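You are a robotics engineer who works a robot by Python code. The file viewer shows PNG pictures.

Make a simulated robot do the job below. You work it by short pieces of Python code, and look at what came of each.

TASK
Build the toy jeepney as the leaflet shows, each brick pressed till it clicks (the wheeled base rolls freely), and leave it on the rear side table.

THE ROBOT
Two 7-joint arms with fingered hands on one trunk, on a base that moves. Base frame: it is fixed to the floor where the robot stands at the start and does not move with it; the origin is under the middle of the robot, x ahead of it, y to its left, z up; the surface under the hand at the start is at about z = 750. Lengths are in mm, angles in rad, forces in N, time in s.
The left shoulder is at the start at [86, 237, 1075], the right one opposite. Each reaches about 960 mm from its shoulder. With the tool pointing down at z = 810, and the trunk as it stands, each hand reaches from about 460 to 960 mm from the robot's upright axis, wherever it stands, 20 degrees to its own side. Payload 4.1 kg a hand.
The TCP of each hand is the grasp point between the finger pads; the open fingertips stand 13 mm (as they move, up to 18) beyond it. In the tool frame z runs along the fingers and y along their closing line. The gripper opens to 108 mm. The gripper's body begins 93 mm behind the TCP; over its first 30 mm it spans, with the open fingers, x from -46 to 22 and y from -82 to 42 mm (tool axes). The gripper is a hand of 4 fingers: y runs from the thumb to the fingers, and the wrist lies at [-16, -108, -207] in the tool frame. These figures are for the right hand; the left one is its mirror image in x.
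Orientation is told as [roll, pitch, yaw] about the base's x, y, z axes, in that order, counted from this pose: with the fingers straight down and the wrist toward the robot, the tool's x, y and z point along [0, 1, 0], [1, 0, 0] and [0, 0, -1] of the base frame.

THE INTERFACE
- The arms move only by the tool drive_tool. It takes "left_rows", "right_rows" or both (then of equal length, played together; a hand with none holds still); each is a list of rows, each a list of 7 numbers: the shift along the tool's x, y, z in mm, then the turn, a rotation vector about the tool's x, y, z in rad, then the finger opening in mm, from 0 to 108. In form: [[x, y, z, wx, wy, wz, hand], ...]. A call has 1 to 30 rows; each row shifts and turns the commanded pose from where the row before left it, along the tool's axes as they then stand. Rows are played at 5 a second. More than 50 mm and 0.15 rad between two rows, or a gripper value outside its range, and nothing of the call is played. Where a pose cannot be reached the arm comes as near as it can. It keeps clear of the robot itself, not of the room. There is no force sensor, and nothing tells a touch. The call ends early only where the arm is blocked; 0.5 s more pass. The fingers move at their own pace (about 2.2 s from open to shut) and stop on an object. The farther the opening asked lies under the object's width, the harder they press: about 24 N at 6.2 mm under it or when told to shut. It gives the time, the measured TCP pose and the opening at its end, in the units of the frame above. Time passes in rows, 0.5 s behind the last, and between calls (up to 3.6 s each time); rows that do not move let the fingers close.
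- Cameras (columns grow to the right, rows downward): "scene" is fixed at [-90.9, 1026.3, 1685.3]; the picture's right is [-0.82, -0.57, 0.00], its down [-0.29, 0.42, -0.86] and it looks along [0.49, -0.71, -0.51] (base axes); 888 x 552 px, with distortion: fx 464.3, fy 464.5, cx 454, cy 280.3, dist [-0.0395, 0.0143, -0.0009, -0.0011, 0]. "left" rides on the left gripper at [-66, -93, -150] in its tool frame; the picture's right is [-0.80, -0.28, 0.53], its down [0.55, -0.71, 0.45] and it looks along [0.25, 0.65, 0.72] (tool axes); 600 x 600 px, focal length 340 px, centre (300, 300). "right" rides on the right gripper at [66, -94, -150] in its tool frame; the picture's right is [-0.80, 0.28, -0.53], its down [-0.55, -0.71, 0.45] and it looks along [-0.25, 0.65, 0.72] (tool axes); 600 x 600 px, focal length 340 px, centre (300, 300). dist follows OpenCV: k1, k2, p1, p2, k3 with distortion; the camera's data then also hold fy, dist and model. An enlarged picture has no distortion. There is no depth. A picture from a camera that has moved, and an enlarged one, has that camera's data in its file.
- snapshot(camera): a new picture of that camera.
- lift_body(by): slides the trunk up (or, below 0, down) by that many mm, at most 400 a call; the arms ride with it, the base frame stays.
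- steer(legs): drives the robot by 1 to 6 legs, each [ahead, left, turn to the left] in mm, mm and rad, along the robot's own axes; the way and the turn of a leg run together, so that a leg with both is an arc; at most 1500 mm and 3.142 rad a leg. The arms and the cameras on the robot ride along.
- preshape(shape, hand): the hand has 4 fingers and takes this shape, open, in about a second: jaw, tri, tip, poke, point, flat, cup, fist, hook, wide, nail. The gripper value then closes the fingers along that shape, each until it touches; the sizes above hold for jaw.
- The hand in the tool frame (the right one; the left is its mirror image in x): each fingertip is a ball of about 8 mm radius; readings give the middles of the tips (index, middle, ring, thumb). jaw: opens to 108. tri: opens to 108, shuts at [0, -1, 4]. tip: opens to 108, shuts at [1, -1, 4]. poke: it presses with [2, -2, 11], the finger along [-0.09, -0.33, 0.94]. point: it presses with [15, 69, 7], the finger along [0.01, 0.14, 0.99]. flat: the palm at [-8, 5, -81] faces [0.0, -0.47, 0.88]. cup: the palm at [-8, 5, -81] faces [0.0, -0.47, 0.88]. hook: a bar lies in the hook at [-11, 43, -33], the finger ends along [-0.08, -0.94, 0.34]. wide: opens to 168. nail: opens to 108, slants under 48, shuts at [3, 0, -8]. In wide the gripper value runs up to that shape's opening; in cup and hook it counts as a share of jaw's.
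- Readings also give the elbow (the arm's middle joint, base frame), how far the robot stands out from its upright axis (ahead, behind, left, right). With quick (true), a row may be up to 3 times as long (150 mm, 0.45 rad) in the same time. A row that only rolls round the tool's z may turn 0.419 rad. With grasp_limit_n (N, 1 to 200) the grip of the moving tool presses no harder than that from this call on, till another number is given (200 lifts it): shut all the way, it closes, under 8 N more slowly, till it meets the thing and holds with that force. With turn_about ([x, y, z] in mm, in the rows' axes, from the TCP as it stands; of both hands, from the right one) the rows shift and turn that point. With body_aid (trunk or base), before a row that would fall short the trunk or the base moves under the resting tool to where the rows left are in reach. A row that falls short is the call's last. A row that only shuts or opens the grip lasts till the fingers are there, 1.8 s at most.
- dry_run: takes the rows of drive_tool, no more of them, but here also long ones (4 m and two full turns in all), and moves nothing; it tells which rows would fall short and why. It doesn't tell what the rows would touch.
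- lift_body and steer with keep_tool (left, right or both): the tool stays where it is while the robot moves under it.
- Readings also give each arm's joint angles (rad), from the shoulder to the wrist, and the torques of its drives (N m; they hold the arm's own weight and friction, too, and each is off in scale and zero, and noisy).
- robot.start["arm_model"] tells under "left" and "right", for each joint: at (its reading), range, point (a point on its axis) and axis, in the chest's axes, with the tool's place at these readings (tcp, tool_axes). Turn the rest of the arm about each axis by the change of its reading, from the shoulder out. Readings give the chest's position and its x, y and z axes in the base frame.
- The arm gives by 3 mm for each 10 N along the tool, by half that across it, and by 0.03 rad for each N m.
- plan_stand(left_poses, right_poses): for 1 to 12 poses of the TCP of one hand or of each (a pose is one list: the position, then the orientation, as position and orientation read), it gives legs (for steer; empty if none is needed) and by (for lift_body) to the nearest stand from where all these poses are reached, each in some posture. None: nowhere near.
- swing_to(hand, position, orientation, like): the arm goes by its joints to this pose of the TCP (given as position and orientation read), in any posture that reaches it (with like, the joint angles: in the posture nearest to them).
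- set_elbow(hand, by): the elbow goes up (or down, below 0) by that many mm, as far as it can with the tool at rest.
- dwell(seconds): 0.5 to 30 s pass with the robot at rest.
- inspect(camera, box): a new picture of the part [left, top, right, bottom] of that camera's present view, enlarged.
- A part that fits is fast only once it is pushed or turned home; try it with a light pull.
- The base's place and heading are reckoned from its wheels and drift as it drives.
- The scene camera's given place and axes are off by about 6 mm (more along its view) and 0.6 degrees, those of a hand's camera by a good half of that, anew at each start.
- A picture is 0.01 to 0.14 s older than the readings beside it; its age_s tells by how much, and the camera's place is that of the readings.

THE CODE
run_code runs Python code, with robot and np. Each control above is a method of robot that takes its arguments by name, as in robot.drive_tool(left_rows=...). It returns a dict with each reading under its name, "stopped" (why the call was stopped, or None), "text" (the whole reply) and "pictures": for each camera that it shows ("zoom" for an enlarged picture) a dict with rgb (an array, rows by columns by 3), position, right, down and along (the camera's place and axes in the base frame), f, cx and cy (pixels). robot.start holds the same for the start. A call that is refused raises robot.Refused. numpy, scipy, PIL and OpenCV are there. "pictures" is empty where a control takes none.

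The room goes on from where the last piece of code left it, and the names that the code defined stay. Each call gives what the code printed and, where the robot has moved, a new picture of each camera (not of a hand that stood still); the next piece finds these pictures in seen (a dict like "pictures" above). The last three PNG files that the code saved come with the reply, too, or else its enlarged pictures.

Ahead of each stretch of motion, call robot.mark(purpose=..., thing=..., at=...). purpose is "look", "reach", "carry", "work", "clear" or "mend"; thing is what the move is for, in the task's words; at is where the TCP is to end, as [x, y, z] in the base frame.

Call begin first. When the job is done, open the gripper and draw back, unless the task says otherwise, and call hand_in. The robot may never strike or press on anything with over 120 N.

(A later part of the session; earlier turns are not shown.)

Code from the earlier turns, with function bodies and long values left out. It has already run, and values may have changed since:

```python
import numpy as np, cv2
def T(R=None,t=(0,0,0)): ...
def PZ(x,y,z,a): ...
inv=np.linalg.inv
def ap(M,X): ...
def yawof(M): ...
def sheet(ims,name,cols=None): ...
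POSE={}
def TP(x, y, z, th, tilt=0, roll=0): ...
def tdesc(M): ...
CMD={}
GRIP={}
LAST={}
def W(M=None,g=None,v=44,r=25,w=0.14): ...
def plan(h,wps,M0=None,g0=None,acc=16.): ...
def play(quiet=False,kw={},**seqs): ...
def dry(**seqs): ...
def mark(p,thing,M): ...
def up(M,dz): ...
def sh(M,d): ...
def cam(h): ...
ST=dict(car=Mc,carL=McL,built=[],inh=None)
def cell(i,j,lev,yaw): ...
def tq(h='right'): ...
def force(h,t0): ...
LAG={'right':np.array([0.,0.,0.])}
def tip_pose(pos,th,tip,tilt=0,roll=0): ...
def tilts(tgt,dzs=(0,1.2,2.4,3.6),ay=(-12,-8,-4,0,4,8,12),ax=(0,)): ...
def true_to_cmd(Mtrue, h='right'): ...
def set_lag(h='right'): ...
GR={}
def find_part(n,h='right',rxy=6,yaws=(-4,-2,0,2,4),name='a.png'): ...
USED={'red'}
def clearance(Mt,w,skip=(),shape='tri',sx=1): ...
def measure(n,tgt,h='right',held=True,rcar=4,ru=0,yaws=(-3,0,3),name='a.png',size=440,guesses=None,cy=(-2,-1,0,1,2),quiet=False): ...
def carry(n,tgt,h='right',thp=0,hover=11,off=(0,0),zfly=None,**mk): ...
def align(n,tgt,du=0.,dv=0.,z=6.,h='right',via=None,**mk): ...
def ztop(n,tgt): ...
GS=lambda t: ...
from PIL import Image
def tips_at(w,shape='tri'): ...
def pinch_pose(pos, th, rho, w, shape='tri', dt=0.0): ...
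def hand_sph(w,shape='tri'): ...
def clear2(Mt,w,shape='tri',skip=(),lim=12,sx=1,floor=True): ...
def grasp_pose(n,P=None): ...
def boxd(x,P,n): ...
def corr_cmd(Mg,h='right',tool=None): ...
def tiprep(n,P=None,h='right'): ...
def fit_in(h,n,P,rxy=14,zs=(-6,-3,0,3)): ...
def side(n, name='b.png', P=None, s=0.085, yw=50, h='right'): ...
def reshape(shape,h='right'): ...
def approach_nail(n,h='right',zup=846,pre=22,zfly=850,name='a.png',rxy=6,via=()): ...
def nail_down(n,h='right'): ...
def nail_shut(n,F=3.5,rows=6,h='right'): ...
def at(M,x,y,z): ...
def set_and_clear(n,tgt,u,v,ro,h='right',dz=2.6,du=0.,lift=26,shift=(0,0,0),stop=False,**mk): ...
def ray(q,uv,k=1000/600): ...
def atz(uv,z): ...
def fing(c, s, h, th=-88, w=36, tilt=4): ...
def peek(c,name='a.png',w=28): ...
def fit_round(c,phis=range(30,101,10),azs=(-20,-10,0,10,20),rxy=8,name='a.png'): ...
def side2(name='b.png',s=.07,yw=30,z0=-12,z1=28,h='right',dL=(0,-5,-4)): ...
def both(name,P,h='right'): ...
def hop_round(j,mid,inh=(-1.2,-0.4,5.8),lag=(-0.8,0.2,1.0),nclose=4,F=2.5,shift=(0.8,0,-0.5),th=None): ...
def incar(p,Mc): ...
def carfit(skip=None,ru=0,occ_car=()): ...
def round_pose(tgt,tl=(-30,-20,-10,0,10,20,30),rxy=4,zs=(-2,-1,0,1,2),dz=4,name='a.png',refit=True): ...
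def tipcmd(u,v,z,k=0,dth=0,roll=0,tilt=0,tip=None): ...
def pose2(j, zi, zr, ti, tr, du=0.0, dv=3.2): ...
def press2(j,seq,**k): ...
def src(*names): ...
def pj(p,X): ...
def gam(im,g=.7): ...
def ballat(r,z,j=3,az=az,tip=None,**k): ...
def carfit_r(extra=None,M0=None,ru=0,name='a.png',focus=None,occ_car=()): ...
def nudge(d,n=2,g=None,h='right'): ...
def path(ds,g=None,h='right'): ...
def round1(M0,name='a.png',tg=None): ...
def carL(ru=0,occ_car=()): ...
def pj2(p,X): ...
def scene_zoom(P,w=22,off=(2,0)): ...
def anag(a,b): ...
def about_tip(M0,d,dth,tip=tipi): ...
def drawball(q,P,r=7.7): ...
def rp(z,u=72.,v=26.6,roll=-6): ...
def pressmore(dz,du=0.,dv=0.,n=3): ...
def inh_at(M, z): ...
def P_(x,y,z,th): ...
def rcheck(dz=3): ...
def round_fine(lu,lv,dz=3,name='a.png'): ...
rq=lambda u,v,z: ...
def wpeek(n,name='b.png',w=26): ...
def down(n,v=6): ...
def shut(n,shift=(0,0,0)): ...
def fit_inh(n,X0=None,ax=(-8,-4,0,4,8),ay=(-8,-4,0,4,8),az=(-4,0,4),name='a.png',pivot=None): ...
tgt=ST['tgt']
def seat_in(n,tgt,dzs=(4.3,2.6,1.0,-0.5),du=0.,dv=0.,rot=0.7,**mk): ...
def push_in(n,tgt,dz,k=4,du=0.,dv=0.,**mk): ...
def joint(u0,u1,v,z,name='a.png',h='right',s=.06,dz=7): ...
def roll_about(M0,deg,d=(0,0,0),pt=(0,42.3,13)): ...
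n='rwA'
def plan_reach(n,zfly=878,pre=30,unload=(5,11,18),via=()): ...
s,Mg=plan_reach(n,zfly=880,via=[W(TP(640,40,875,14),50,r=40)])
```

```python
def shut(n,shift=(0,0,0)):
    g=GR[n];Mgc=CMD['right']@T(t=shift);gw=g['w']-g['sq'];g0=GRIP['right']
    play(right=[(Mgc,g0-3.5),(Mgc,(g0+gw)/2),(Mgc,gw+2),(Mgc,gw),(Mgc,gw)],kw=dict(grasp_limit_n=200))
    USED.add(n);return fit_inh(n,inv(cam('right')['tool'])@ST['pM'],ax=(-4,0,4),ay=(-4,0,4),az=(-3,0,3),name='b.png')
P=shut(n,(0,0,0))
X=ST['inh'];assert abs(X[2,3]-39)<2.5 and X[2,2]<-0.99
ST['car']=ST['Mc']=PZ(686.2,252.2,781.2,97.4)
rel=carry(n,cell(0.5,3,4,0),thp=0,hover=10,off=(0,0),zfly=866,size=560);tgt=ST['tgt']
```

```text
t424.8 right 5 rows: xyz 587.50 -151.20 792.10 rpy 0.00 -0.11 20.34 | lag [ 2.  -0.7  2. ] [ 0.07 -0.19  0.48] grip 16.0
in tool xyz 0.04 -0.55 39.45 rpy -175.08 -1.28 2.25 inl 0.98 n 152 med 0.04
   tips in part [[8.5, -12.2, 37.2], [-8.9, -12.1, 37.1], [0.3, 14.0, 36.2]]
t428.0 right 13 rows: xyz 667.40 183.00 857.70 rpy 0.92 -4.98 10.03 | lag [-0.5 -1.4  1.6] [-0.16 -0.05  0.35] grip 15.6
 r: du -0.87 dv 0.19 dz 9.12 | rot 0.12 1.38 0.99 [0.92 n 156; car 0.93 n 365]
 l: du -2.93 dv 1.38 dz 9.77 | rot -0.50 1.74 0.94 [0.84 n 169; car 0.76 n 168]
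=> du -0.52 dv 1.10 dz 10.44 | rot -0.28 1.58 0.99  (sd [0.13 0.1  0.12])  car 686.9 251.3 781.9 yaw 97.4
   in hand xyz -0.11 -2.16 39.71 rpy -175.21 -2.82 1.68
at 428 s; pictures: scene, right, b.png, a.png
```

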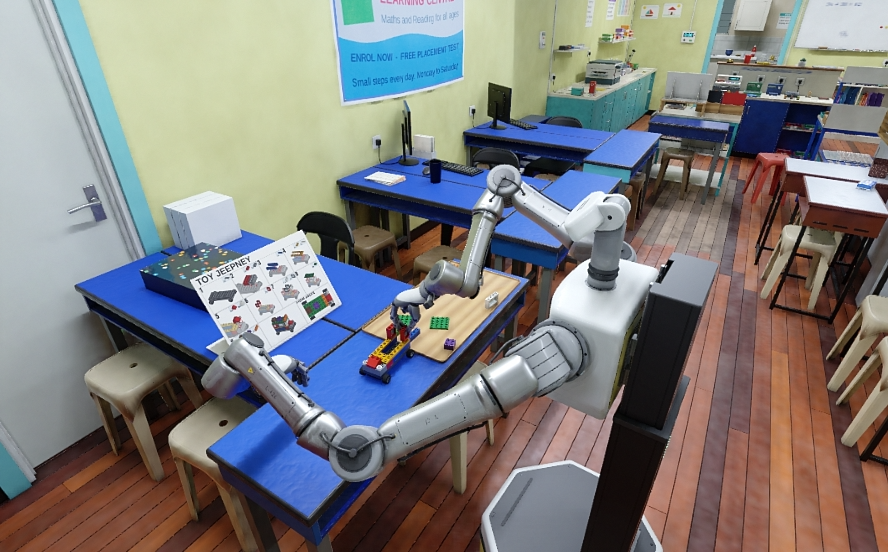

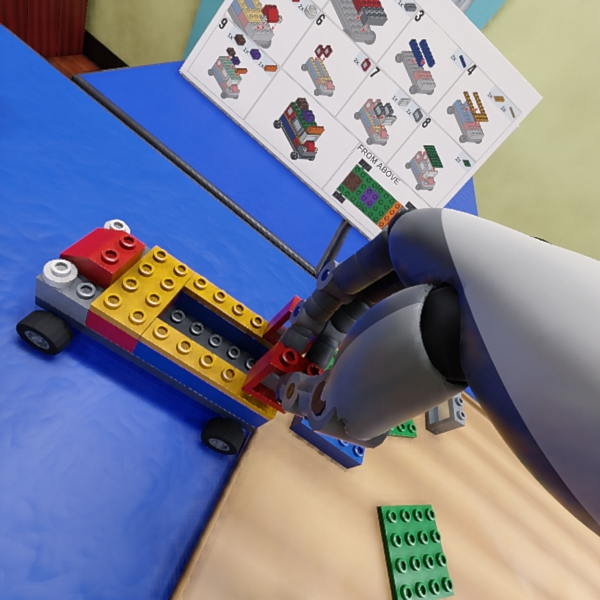

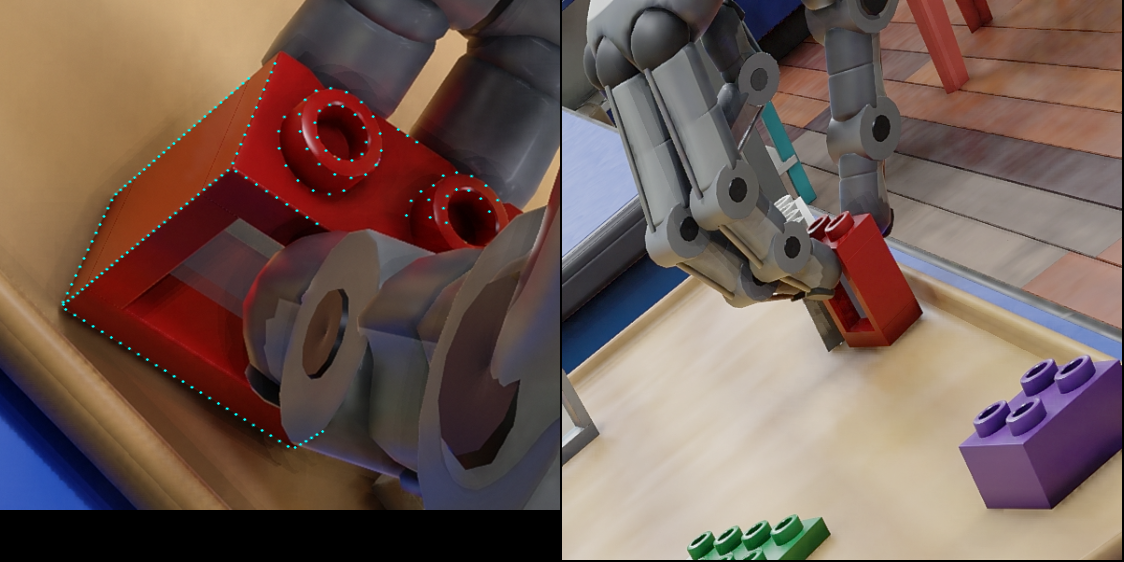

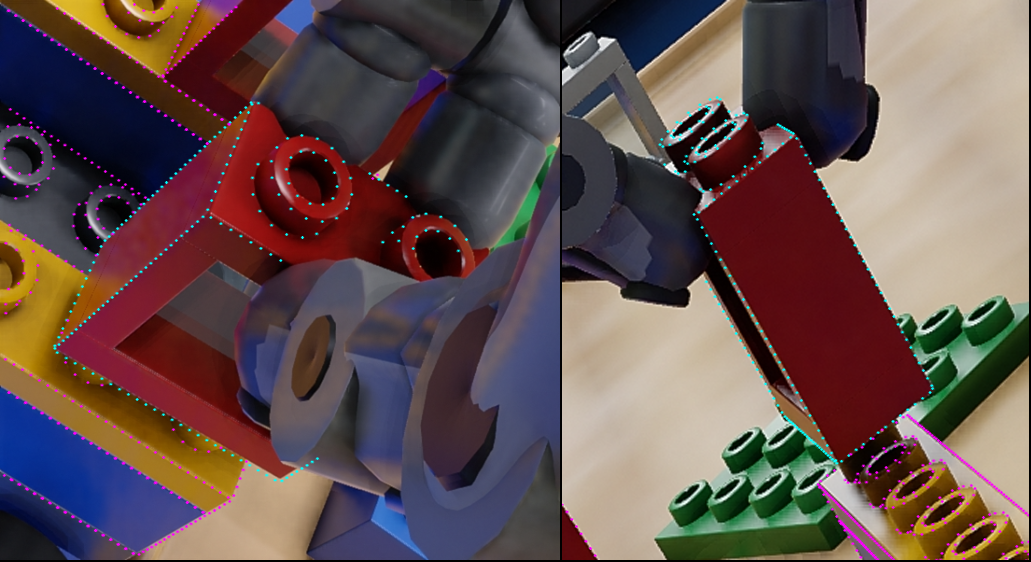

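```python
ok=align(n,tgt,du=0.,z=6.,size=560,name='b.png');print(ok)
if ok: rel=seat_in(n,tgt,dzs=(4.3,2.8,1.3,0.0))
```

```text
t428.9 right 2 rows: xyz 670.00 183.60 851.70 rpy 2.58 -4.70 8.94 | lag [ 0.7 -0.4  0. ] [-0.11  0.04  0.4 ] grip 15.6
 r: du -0.14 dv -1.16 dz 5.41 | rot 0.29 -0.17 0.00 [0.97 n 156; car 0.93 n 359]
 l: du -1.93 dv 0.15 dz 6.02 | rot -0.25 0.29 -0.52 [0.88 n 170; car 0.77 n 166]
=> du 0.18 dv -0.19 dz 6.68 | rot -0.09 0.07 -0.35  (sd [0.12 0.1  0.12])  car 685.4 250.5 781.6 yaw 97.3
   in hand xyz -0.12 -2.22 39.71 rpy -175.28 -2.89 1.97
True
t430.2 right 4 rows: xyz 668.70 184.10 850.00 rpy 2.75 -5.04 9.05 | lag [-0.4  0.3  5. ] [ 0.07 -0.34  0.28] grip 15.9
   force [1.1 2.1 7. ]
 r: du 0.15 dv -1.50 dz 2.73 | rot 1.43 -0.15 -0.00 [0.95 n 155; car 0.93 n 421]
 l: du -1.20 dv -0.25 dz 3.49 | rot 0.92 0.31 -0.38 [0.88 n 171; car 0.79 n 163]
=> du 0.48 dv -0.54 dz 4.05 | rot 1.04 0.09 -0.23  (sd [0.12 0.1  0.13])  car 685.7 252.0 780.7 yaw 97.3
   in hand xyz -0.10 -2.70 38.77 rpy -173.93 -2.98 1.85
at 430 s; pictures: scene, right, b.png, a.png
```

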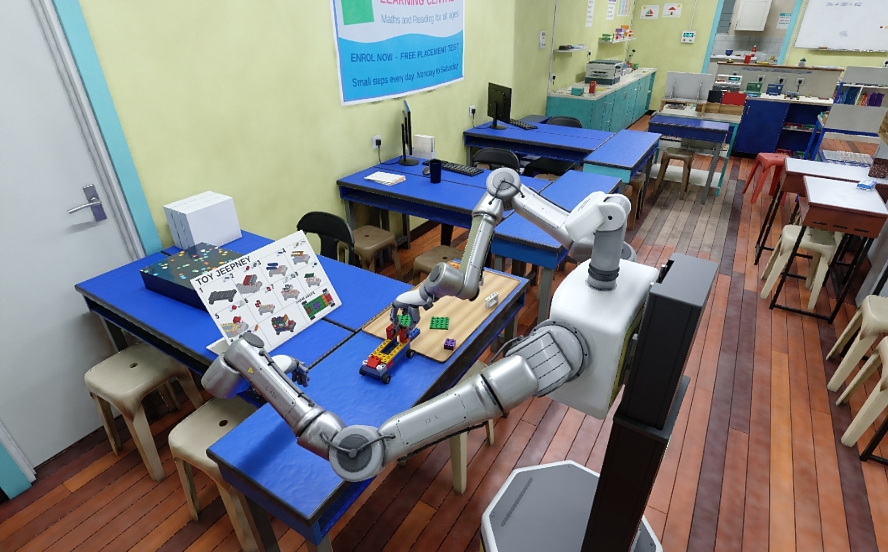

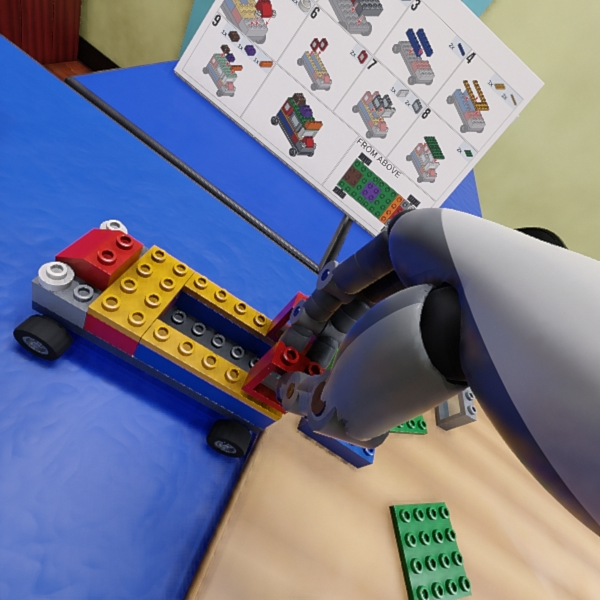

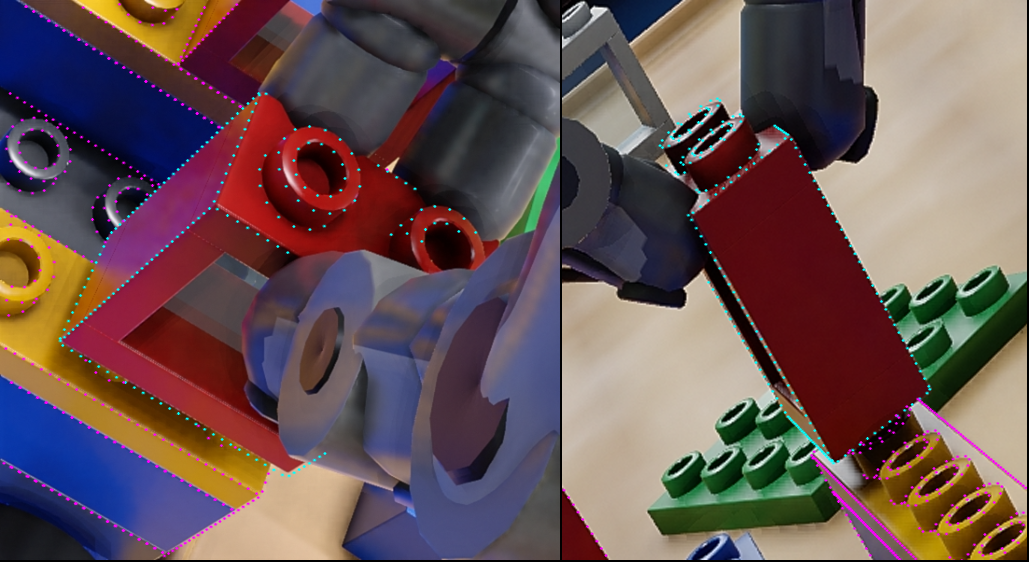

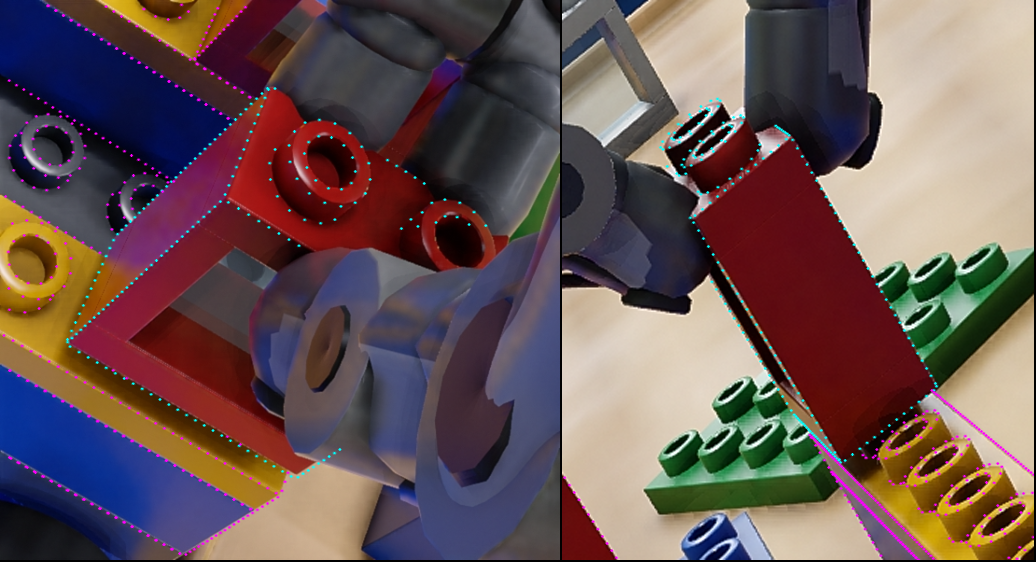

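```python
mark('carry','red window',CMD['right'])
path([(0,0,3),(-0.3,0.6,2.8)]);rel=measure(n,tgt,size=560);set_lag()
```

```text
t431.1 right 2 rows: xyz 668.60 183.60 851.50 rpy 2.52 -4.70 9.00 | lag [0.  0.2 0.7] [-0.21 -0.04  0.2 ] grip 15.8
 r: du 0.07 dv -1.22 dz 3.17 | rot 0.51 -0.17 0.03 [0.97 n 156; car 0.93 n 354]
 l: du -2.26 dv 0.06 dz 3.52 | rot -0.05 0.10 -0.47 [0.90 n 169; car 0.79 n 163]
=> du 0.37 dv -0.31 dz 4.38 | rot 0.15 0.05 -0.30  (sd [0.12 0.1  0.13])  car 685.9 250.1 780.6 yaw 97.3
   in hand xyz -0.14 -2.23 39.70 rpy -175.02 -2.90 1.94
at 431 s; pictures: scene, a.png
```

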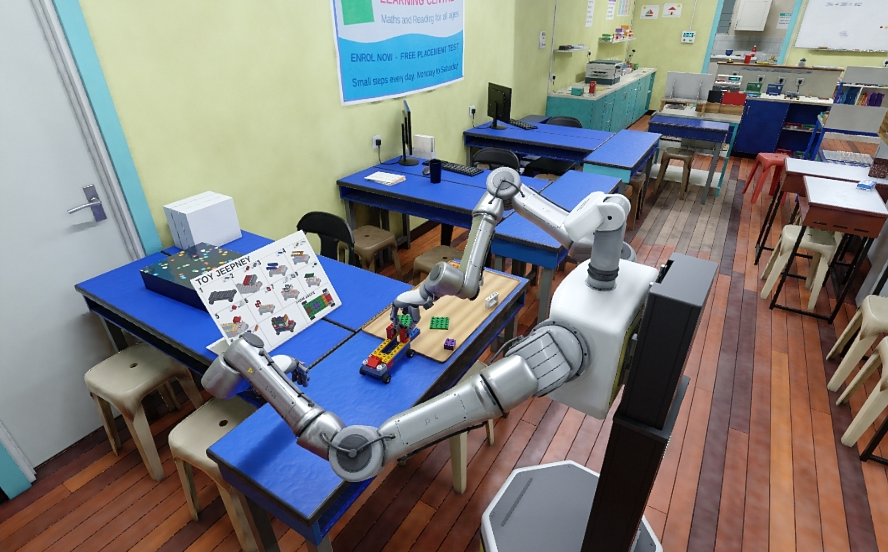

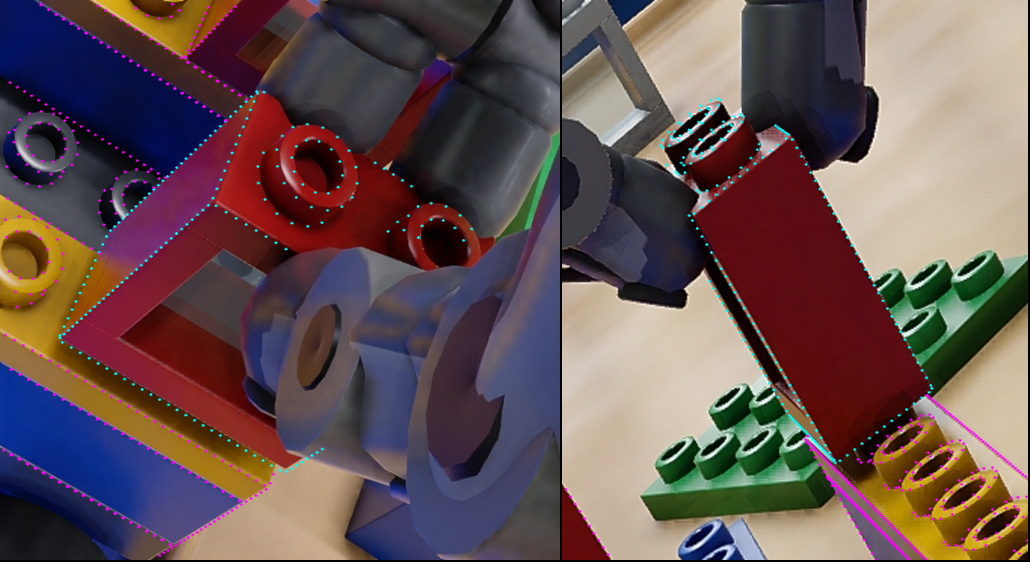

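```python
rel=seat_in(n,tgt,dzs=(4.4,3.6,2.4,1.0,0.),du=-0.25,dv=0.35,rot=0.5)
a_,b_=joint(-86,-42,31.8,25.6);Image.fromarray(a_).save('b.png')
```

```text
t432.6 right 5 rows: xyz 669.40 183.50 849.10 rpy 2.52 -4.87 9.00 | lag [1.4 0.8 2.7] [-0.22 -0.14  0.05] grip 15.8
   force [1.2 3.1 1.9]
 r: du -0.40 dv -0.78 dz 1.57 | rot 1.36 -0.46 0.03 [0.95 n 156; car 0.93 n 348]
 l: du -2.99 dv 0.56 dz 1.96 | rot 0.82 -0.09 -0.44 [0.83 n 168; car 0.81 n 163]
=> du -0.09 dv 0.16 dz 2.85 | rot 0.97 -0.22 -0.29  (sd [0.13 0.1  0.13])  car 685.8 251.4 780.5 yaw 97.3
   in hand xyz 0.05 -2.73 39.27 rpy -174.15 -2.68 2.00
at 433 s; pictures: scene, a.png, b.png
```

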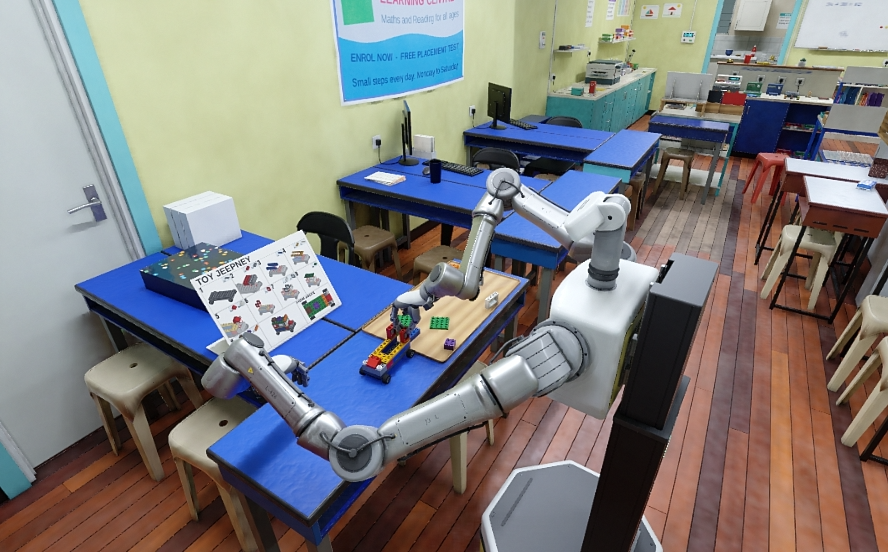

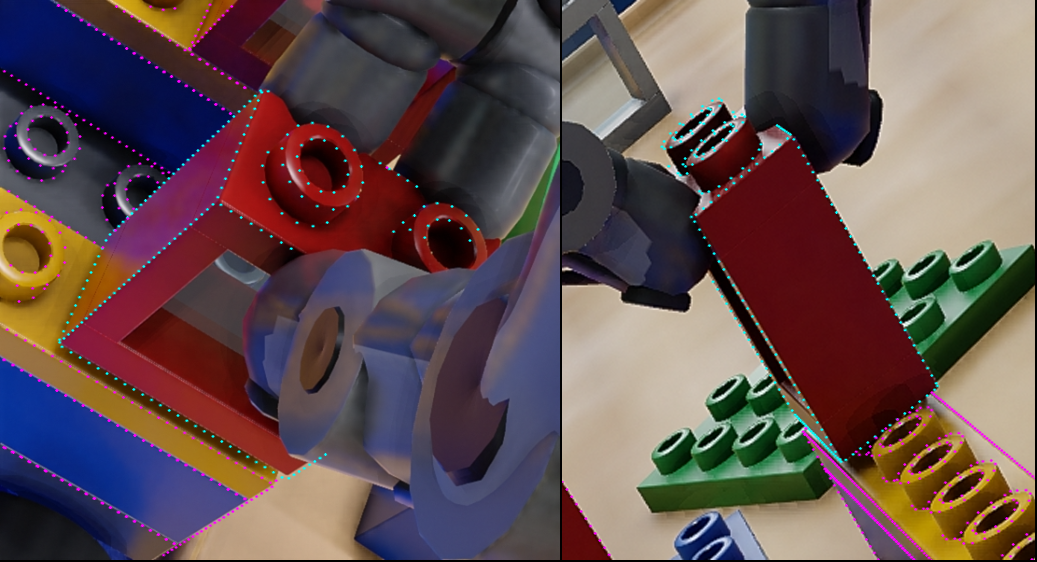

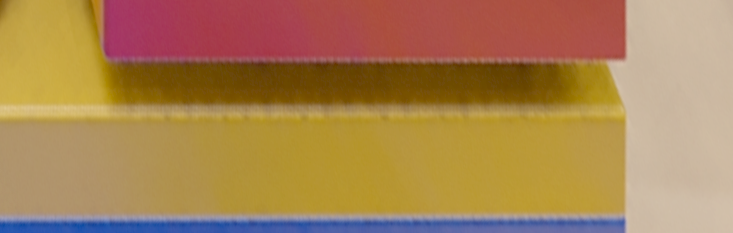

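```python
def fpose2(u,v,z,roll=0,dth=0):
    Mc=ST['Mc'];Mf=PZ(*Mc[:3,3],yawof(Mc))
    return true_to_cmd(tip_pose(ap(Mf,[u,v,z]),yawof(Mc)-90+dth,(0,42.3,4.2),0,roll))
def release2(n,tgt,u,v,ro,roll=2.,dth=0,clear=3.5,lag=(0.,0.,1.3),shift=(0,0,0),**mk):
    LAG['right']=np.array(lag,float);M0=CMD['right'];g0=LAST['right_gripper_width']
    A=fpose2(u,v,ztop(n,tgt)+3.2+clear,roll,dth);mark('work',GR[n]['name'],A);M1=up(M0@T(t=shift),2.5)
    s=[(up(M0,1.5),min(g0+3,ro)),(M1,ro),(M1,ro)]
    s+=plan('right',[W(up(M1,A[2,3]+4-M1[2,3]),ro,v=12,r=3),W(up(A,2),70,v=16,r=0),W(A,70,v=5)],M0=s[-1][0],g0=ro)
    play(right=s,kw=dict(grasp_limit_n=200));ST['t0']=tq().copy()
    rel=measure(n,tgt,held=False,guesses=[up(tgt,3)]+tilts(tgt,(2,3,4),(-3,0,3),np.arange(-12,13,4)),size=560,**mk);set_lag();return rel
def press3(n,tgt,u,v,F,roll=2.,dth=0,pre=4.5,dv=(0.,0.),du=(0.,0.),**mk):
    zt=ztop(n,tgt);z1=zt-F*0.48;k=max(3,int(np.ceil((zt+pre-z1)/3.2)));f=np.linspace(0,1,k+1)
    S=[(fpose2(u+du[0]+(du[1]-du[0])*a,v+dv[0]+(dv[1]-dv[0])*a,zt+pre+(z1-zt-pre)*a,roll,dth),70) for a in f]
    mark('work',GR[n]['name'],S[-1][0]);play(right=S);print('   force',force('right',ST['t0']))
    return measure(n,tgt,held=False,guesses=[tgt]+tilts(tgt,(0,.7,1.4,2.1,3),(-3,-1.5,0,1.5,3),np.arange(-12,13,3)),size=560,**mk)
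rel=release2(n,tgt,-64,27,27)
```

```text
t435.1 right 10 rows: xyz 625.30 177.80 869.90 rpy 2.06 -0.29 7.56 | lag [ 0.  -1.1  2.3] [ 0.1  -0.28  0.22] grip 63.7
 r: du -0.29 dv -0.92 dz 1.31 | rot 0.26 -0.57 0.05 [0.96 n 202; car 0.91 n 434]
 l: du -2.36 dv 0.60 dz 1.48 | rot 0.20 -1.37 -0.35 [0.74 n 233; car 0.79 n 165]
=> du 0.13 dv 0.16 dz 2.55 | rot 0.27 -0.52 0.02  (sd [0.13 0.1  0.12])  car 685.9 251.9 780.9 yaw 97.3
   tips [[-55.2, 26.3, 85.0], [-73.0, 27.0, 85.1], [-68.9, 109.5, 84.4]]
at 435 s; pictures: scene, right, a.png
```

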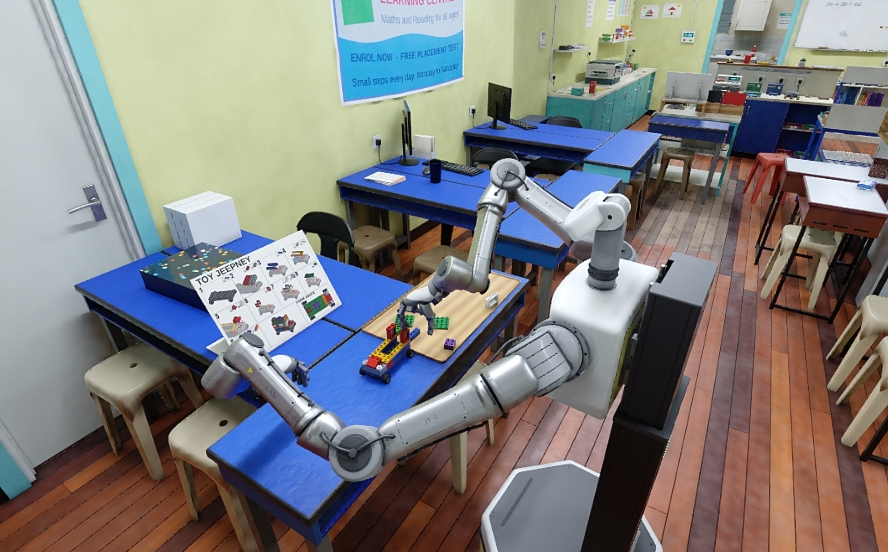

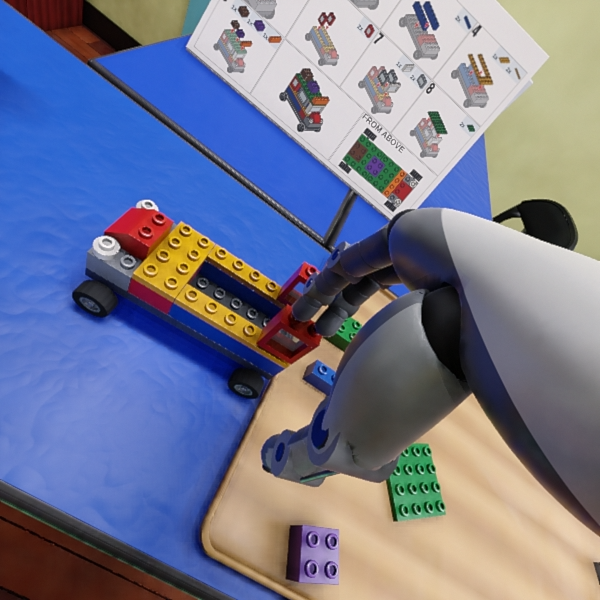

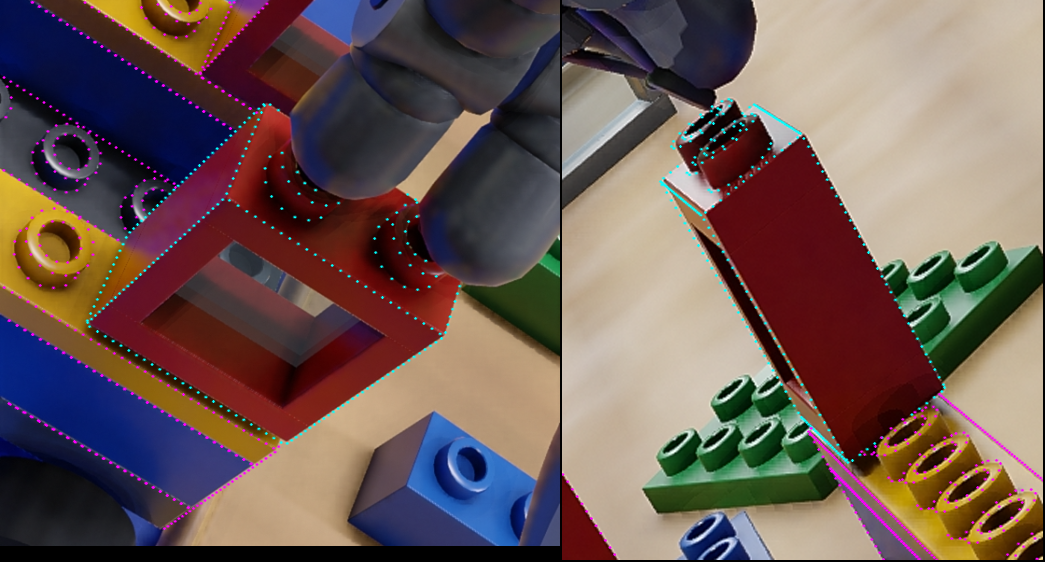

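```python
rel=press3(n,tgt,-64,26.9,20,roll=2.)
a_,b_=joint(-86,-42,31.8,25.6);Image.fromarray(a_).save('b.png')
```

```text
t436.9 right 6 rows: xyz 625.60 180.60 860.90 rpy 1.78 -1.66 7.56 | lag [2.  1.6 9.5] [-0.01 -1.68  0.26] grip 70.8
   force [ 0.6  6.6 20.3]
 r: du -0.31 dv -1.10 dz -1.34 | rot -0.30 -0.13 -0.18 [0.96 n 147; car 0.90 n 419]
 l: du -2.19 dv 0.48 dz -2.02 | rot -0.59 -2.19 -0.71 [0.86 n 175; car 0.81 n 178]
=> du 0.26 dv 0.29 dz -0.49 | rot 0.13 -0.34 -0.41  (sd [0.14 0.14 0.15])  car 685.7 251.9 781.7 yaw 97.3
   tips [[-54.1, 25.6, 77.1], [-72.6, 26.6, 77.0], [-68.8, 111.1, 74.8]]
at 437 s; pictures: scene, right, a.png, b.png
```

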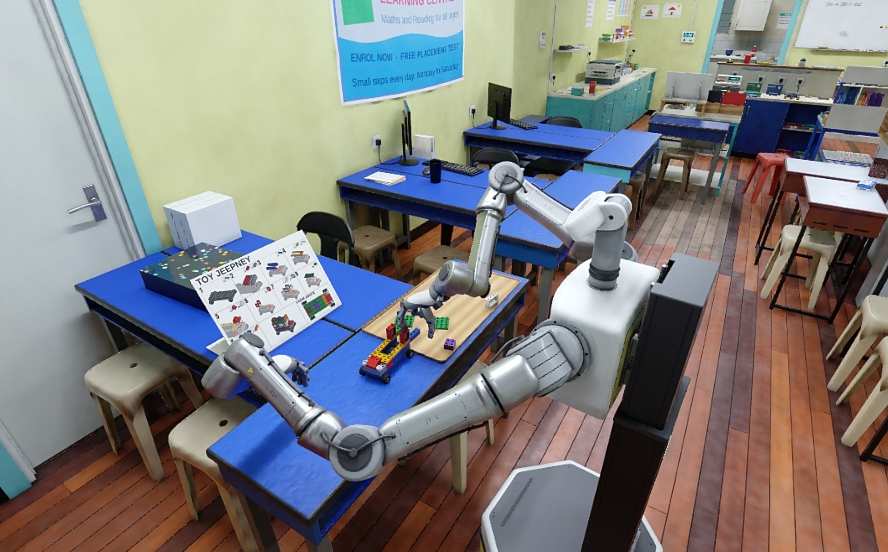

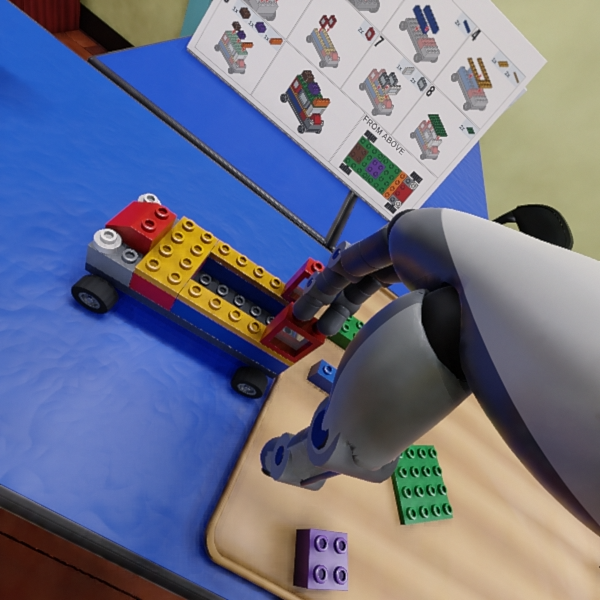

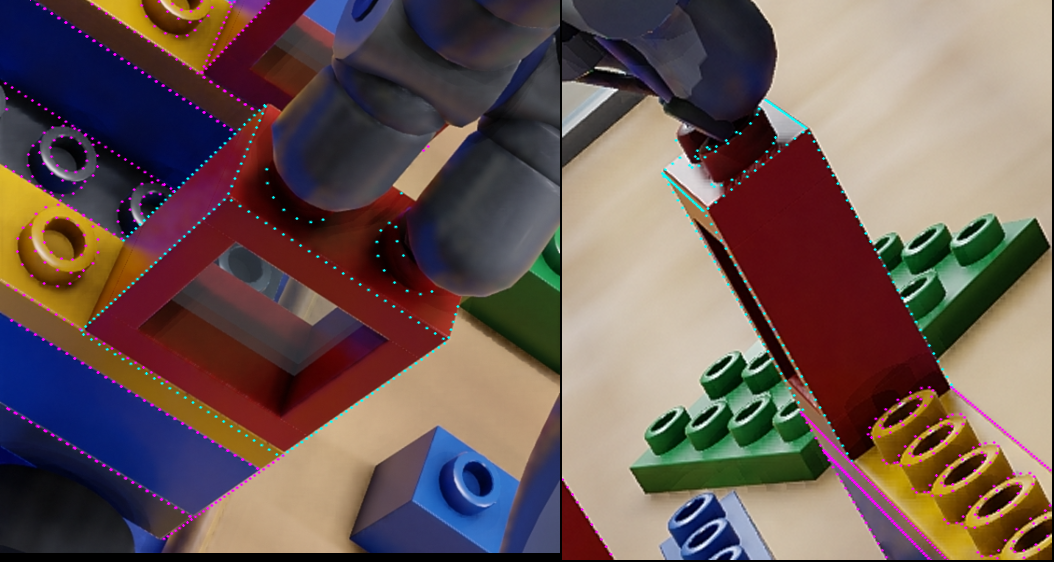

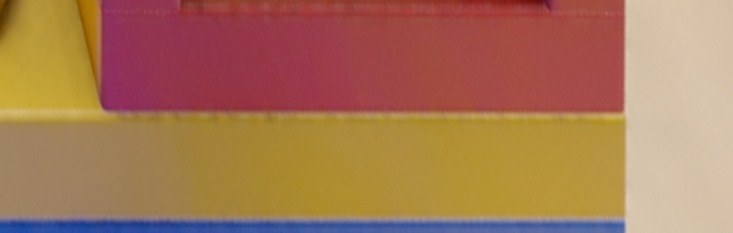

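```python
ST['built'].append(('rwA',tgt.copy()))
def zrot(box,ang,camera='right'):
    z=robot.inspect(camera=camera,box=box)['pictures']['zoom']['rgb'];return np.array(Image.fromarray(z).rotate(ang,Image.BICUBIC))
sheet([zrot([340,48,420,128],32),zrot([262,60,342,140],32)],'a.png')
z=robot.inspect(camera='scene',box=[262,258,330,312])['pictures']['zoom']['rgb'];Image.fromarray(z).save('b.png')
```

```text
at 437 s; pictures: a.png, b.png
```

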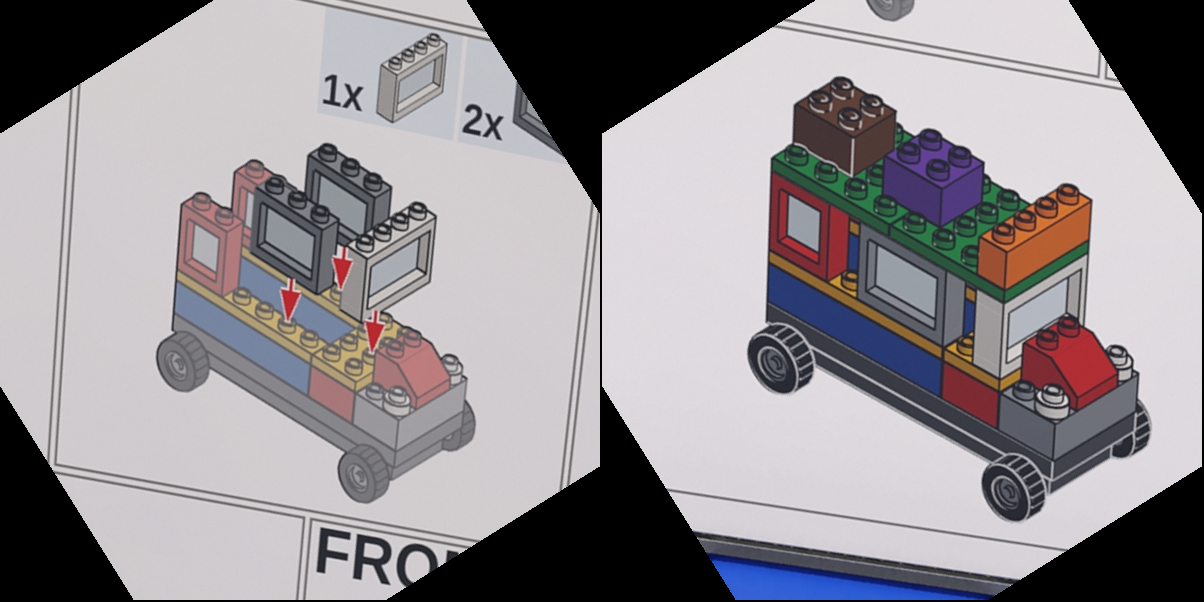

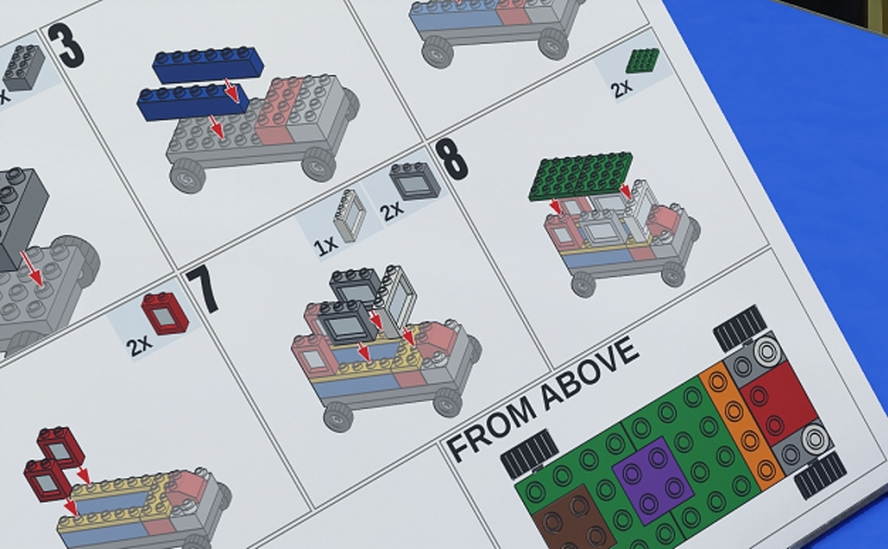

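```python
n='white';POSE[n]=sh(POSE[n],(0.4,-2.8,0));GR[n]=dict(name='white window',th=-3,z=38.8,w=15.6,open=27,sq=6,shape='tri',off=(0.5,0.3))
s,Mg=plan_reach(n,zfly=880,via=[W(TP(612,20,872,4),50,r=40)])
print(tdesc(Mg),len(s));print(dry(right=s+plan('right',[W(Mg,27,v=12)],M0=s[-1][0],g0=27))[:1200])
```

```text
xyz 596.55 -211.08 790.80 rpy 0.00 0.00 -3.35 16
every row is in reach
right fingertips at the last pose, as now bent (base frame): [[642.0, -205.0, 788.0], [640.0, -223.0, 789.0], [589.0, -238.0, 852.0], [555.0, -215.0, 789.0]]
at 437 s; pictures: scene
```

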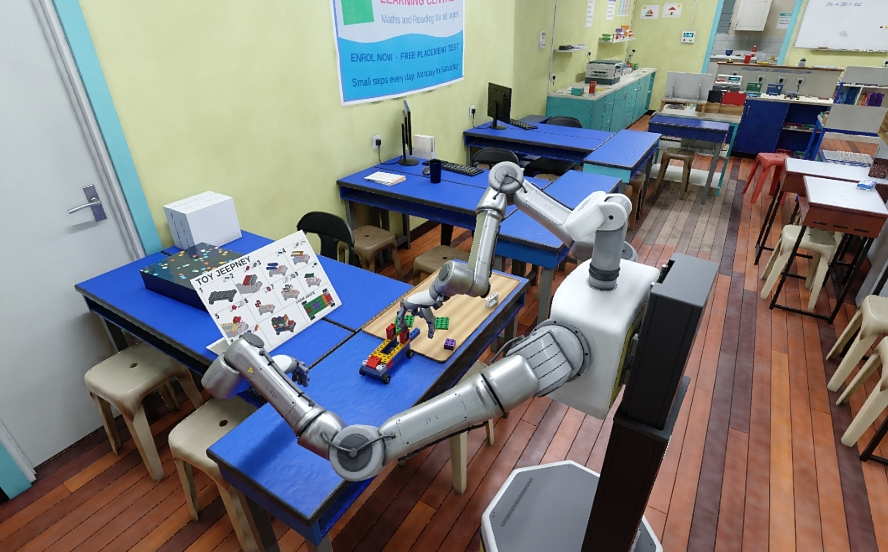

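```python
mark('reach','white window',Mg);play(right=s);print(LAST['right_joint angles'])
q_=find_part(n,rxy=8,name='b.png')
assert q_>0.8
M=down(n)
```

```text
t440.7 right 16 rows: xyz 598.70 -212.60 823.00 rpy 0.17 0.00 -3.38 | lag [ 2.2 -1.5  2.2] [ 0.17 -0.01 -0.03] grip 26.0
[1.66, 1.587, -2.18, 2.475, 0.457, -0.908, 1.763]
white xyz 595.53 -211.67 752.03 rpy 0.13 0.15 86.76 inl 0.95 n 261 med 0.03 moved [-0.7 -0.1  0. ]
[]
t441.8 right 4 rows: xyz 594.70 -209.00 791.00 rpy 0.17 0.00 -3.27 | lag [ 2.  -0.4  1.6] [ 0.28 -0.02  0.01] grip 26.9
[ 3.1  1.2 -3.6]
in tool xyz -1.24 0.15 38.74 rpy -179.82 -0.30 -0.09 inl 0.95 n 240 med 0.03 | z 752.3 tips [[8.8, 20.4, 4.1], [-10.1, 21.9, 4.7], [-26.8, -8.7, -59.4], [-0.5, -22.0, 2.6]]
   tips in part frame [[9.7, -18.8, 34.6], [-9.2, -20.3, 34.0], [0.5, 23.6, 36.1]] tool [[8.8, 20.4, 4.1], [-10.1, 21.9, 4.7], [-0.5, -22.0, 2.6]]
at 442 s; pictures: scene, right, b.png, a.png
```

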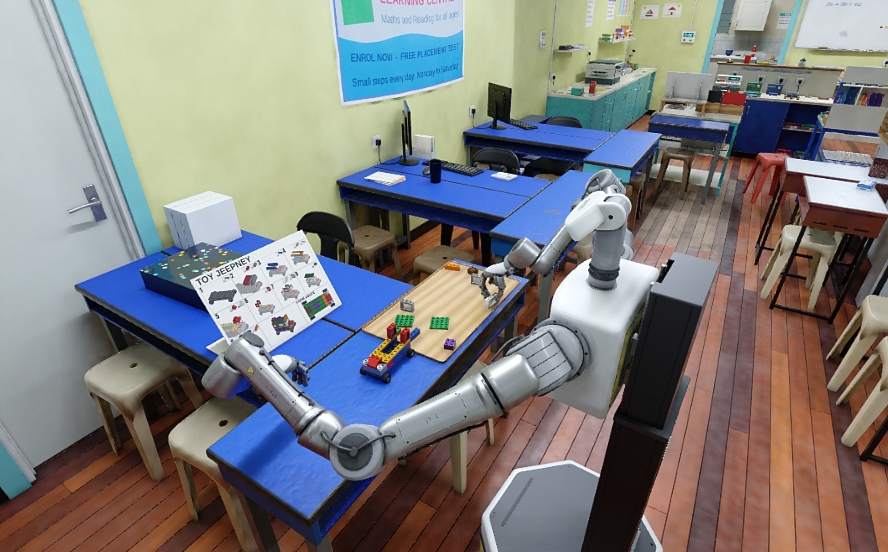

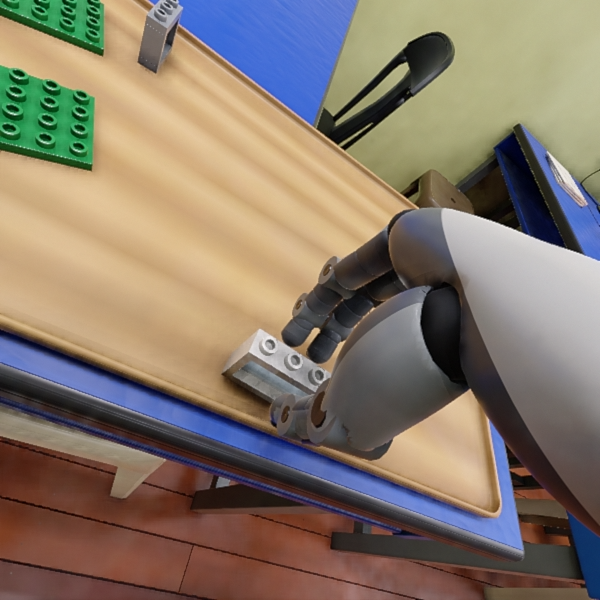

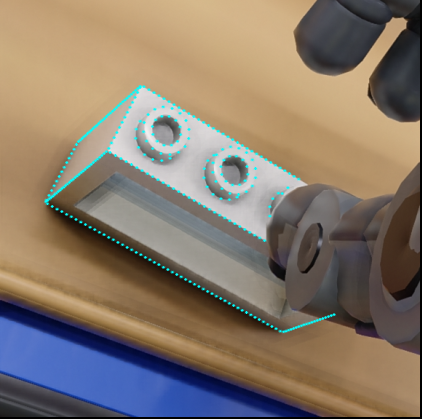

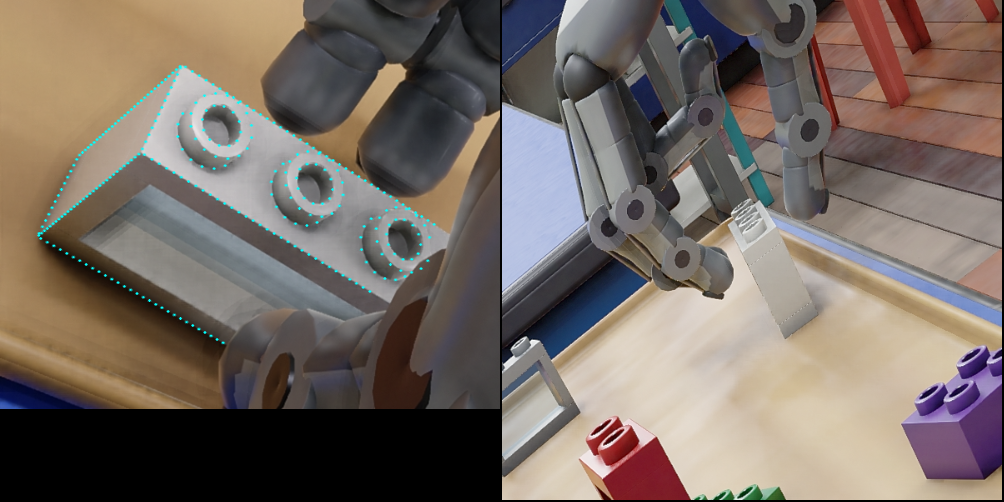

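```python
P=shut(n,(-0.5,0.4,0.3))
X=ST['inh'];assert abs(X[2,3]-39)<2.5 and X[2,2]<-0.99
ST['car']=ST['Mc']=PZ(685.8,251.6,781.2,97.3)
rel=carry(n,cell(7,1.5,4,90),thp=90,hover=11,off=(-4.5,0),size=560);tgt=ST['tgt']
```

```text
t443.7 right 5 rows: xyz 596.10 -208.60 791.70 rpy 0.29 0.00 -3.27 | lag [3.  0.5 2.6] [ 0.4  -0.03  0.01] grip 13.9
in tool xyz -1.18 -2.37 37.89 rpy -176.23 -0.17 1.14 inl 0.97 n 226 med 0.03
   tips in part [[10.2, -14.1, 35.1], [-8.8, -12.8, 34.2], [0.7, 13.1, 35.2]]
t448.8 right 22 rows: xyz 680.40 286.30 858.40 rpy -0.11 -3.50 98.72 | lag [ 0.2 -0.2  2.6] [-0.24 -0.25  0.26] grip 14.0
 r: du -0.51 dv 0.62 dz 12.29 | rot 1.00 -1.17 1.26 [0.89 n 219; car 0.93 n 364]
 l: du -1.67 dv 1.19 dz 13.77 | rot 0.24 -1.24 1.32 [0.96 n 193; car 0.71 n 853]
=> du -1.34 dv 1.02 dz 13.87 | rot 0.56 -1.55 1.26  (sd [0.12 0.08 0.09])  car 685.7 250.7 781.9 yaw 97.5
   in hand xyz -0.59 -2.40 37.04 rpy -177.66 0.19 0.11
at 449 s; pictures: scene, right, b.png, a.png
```

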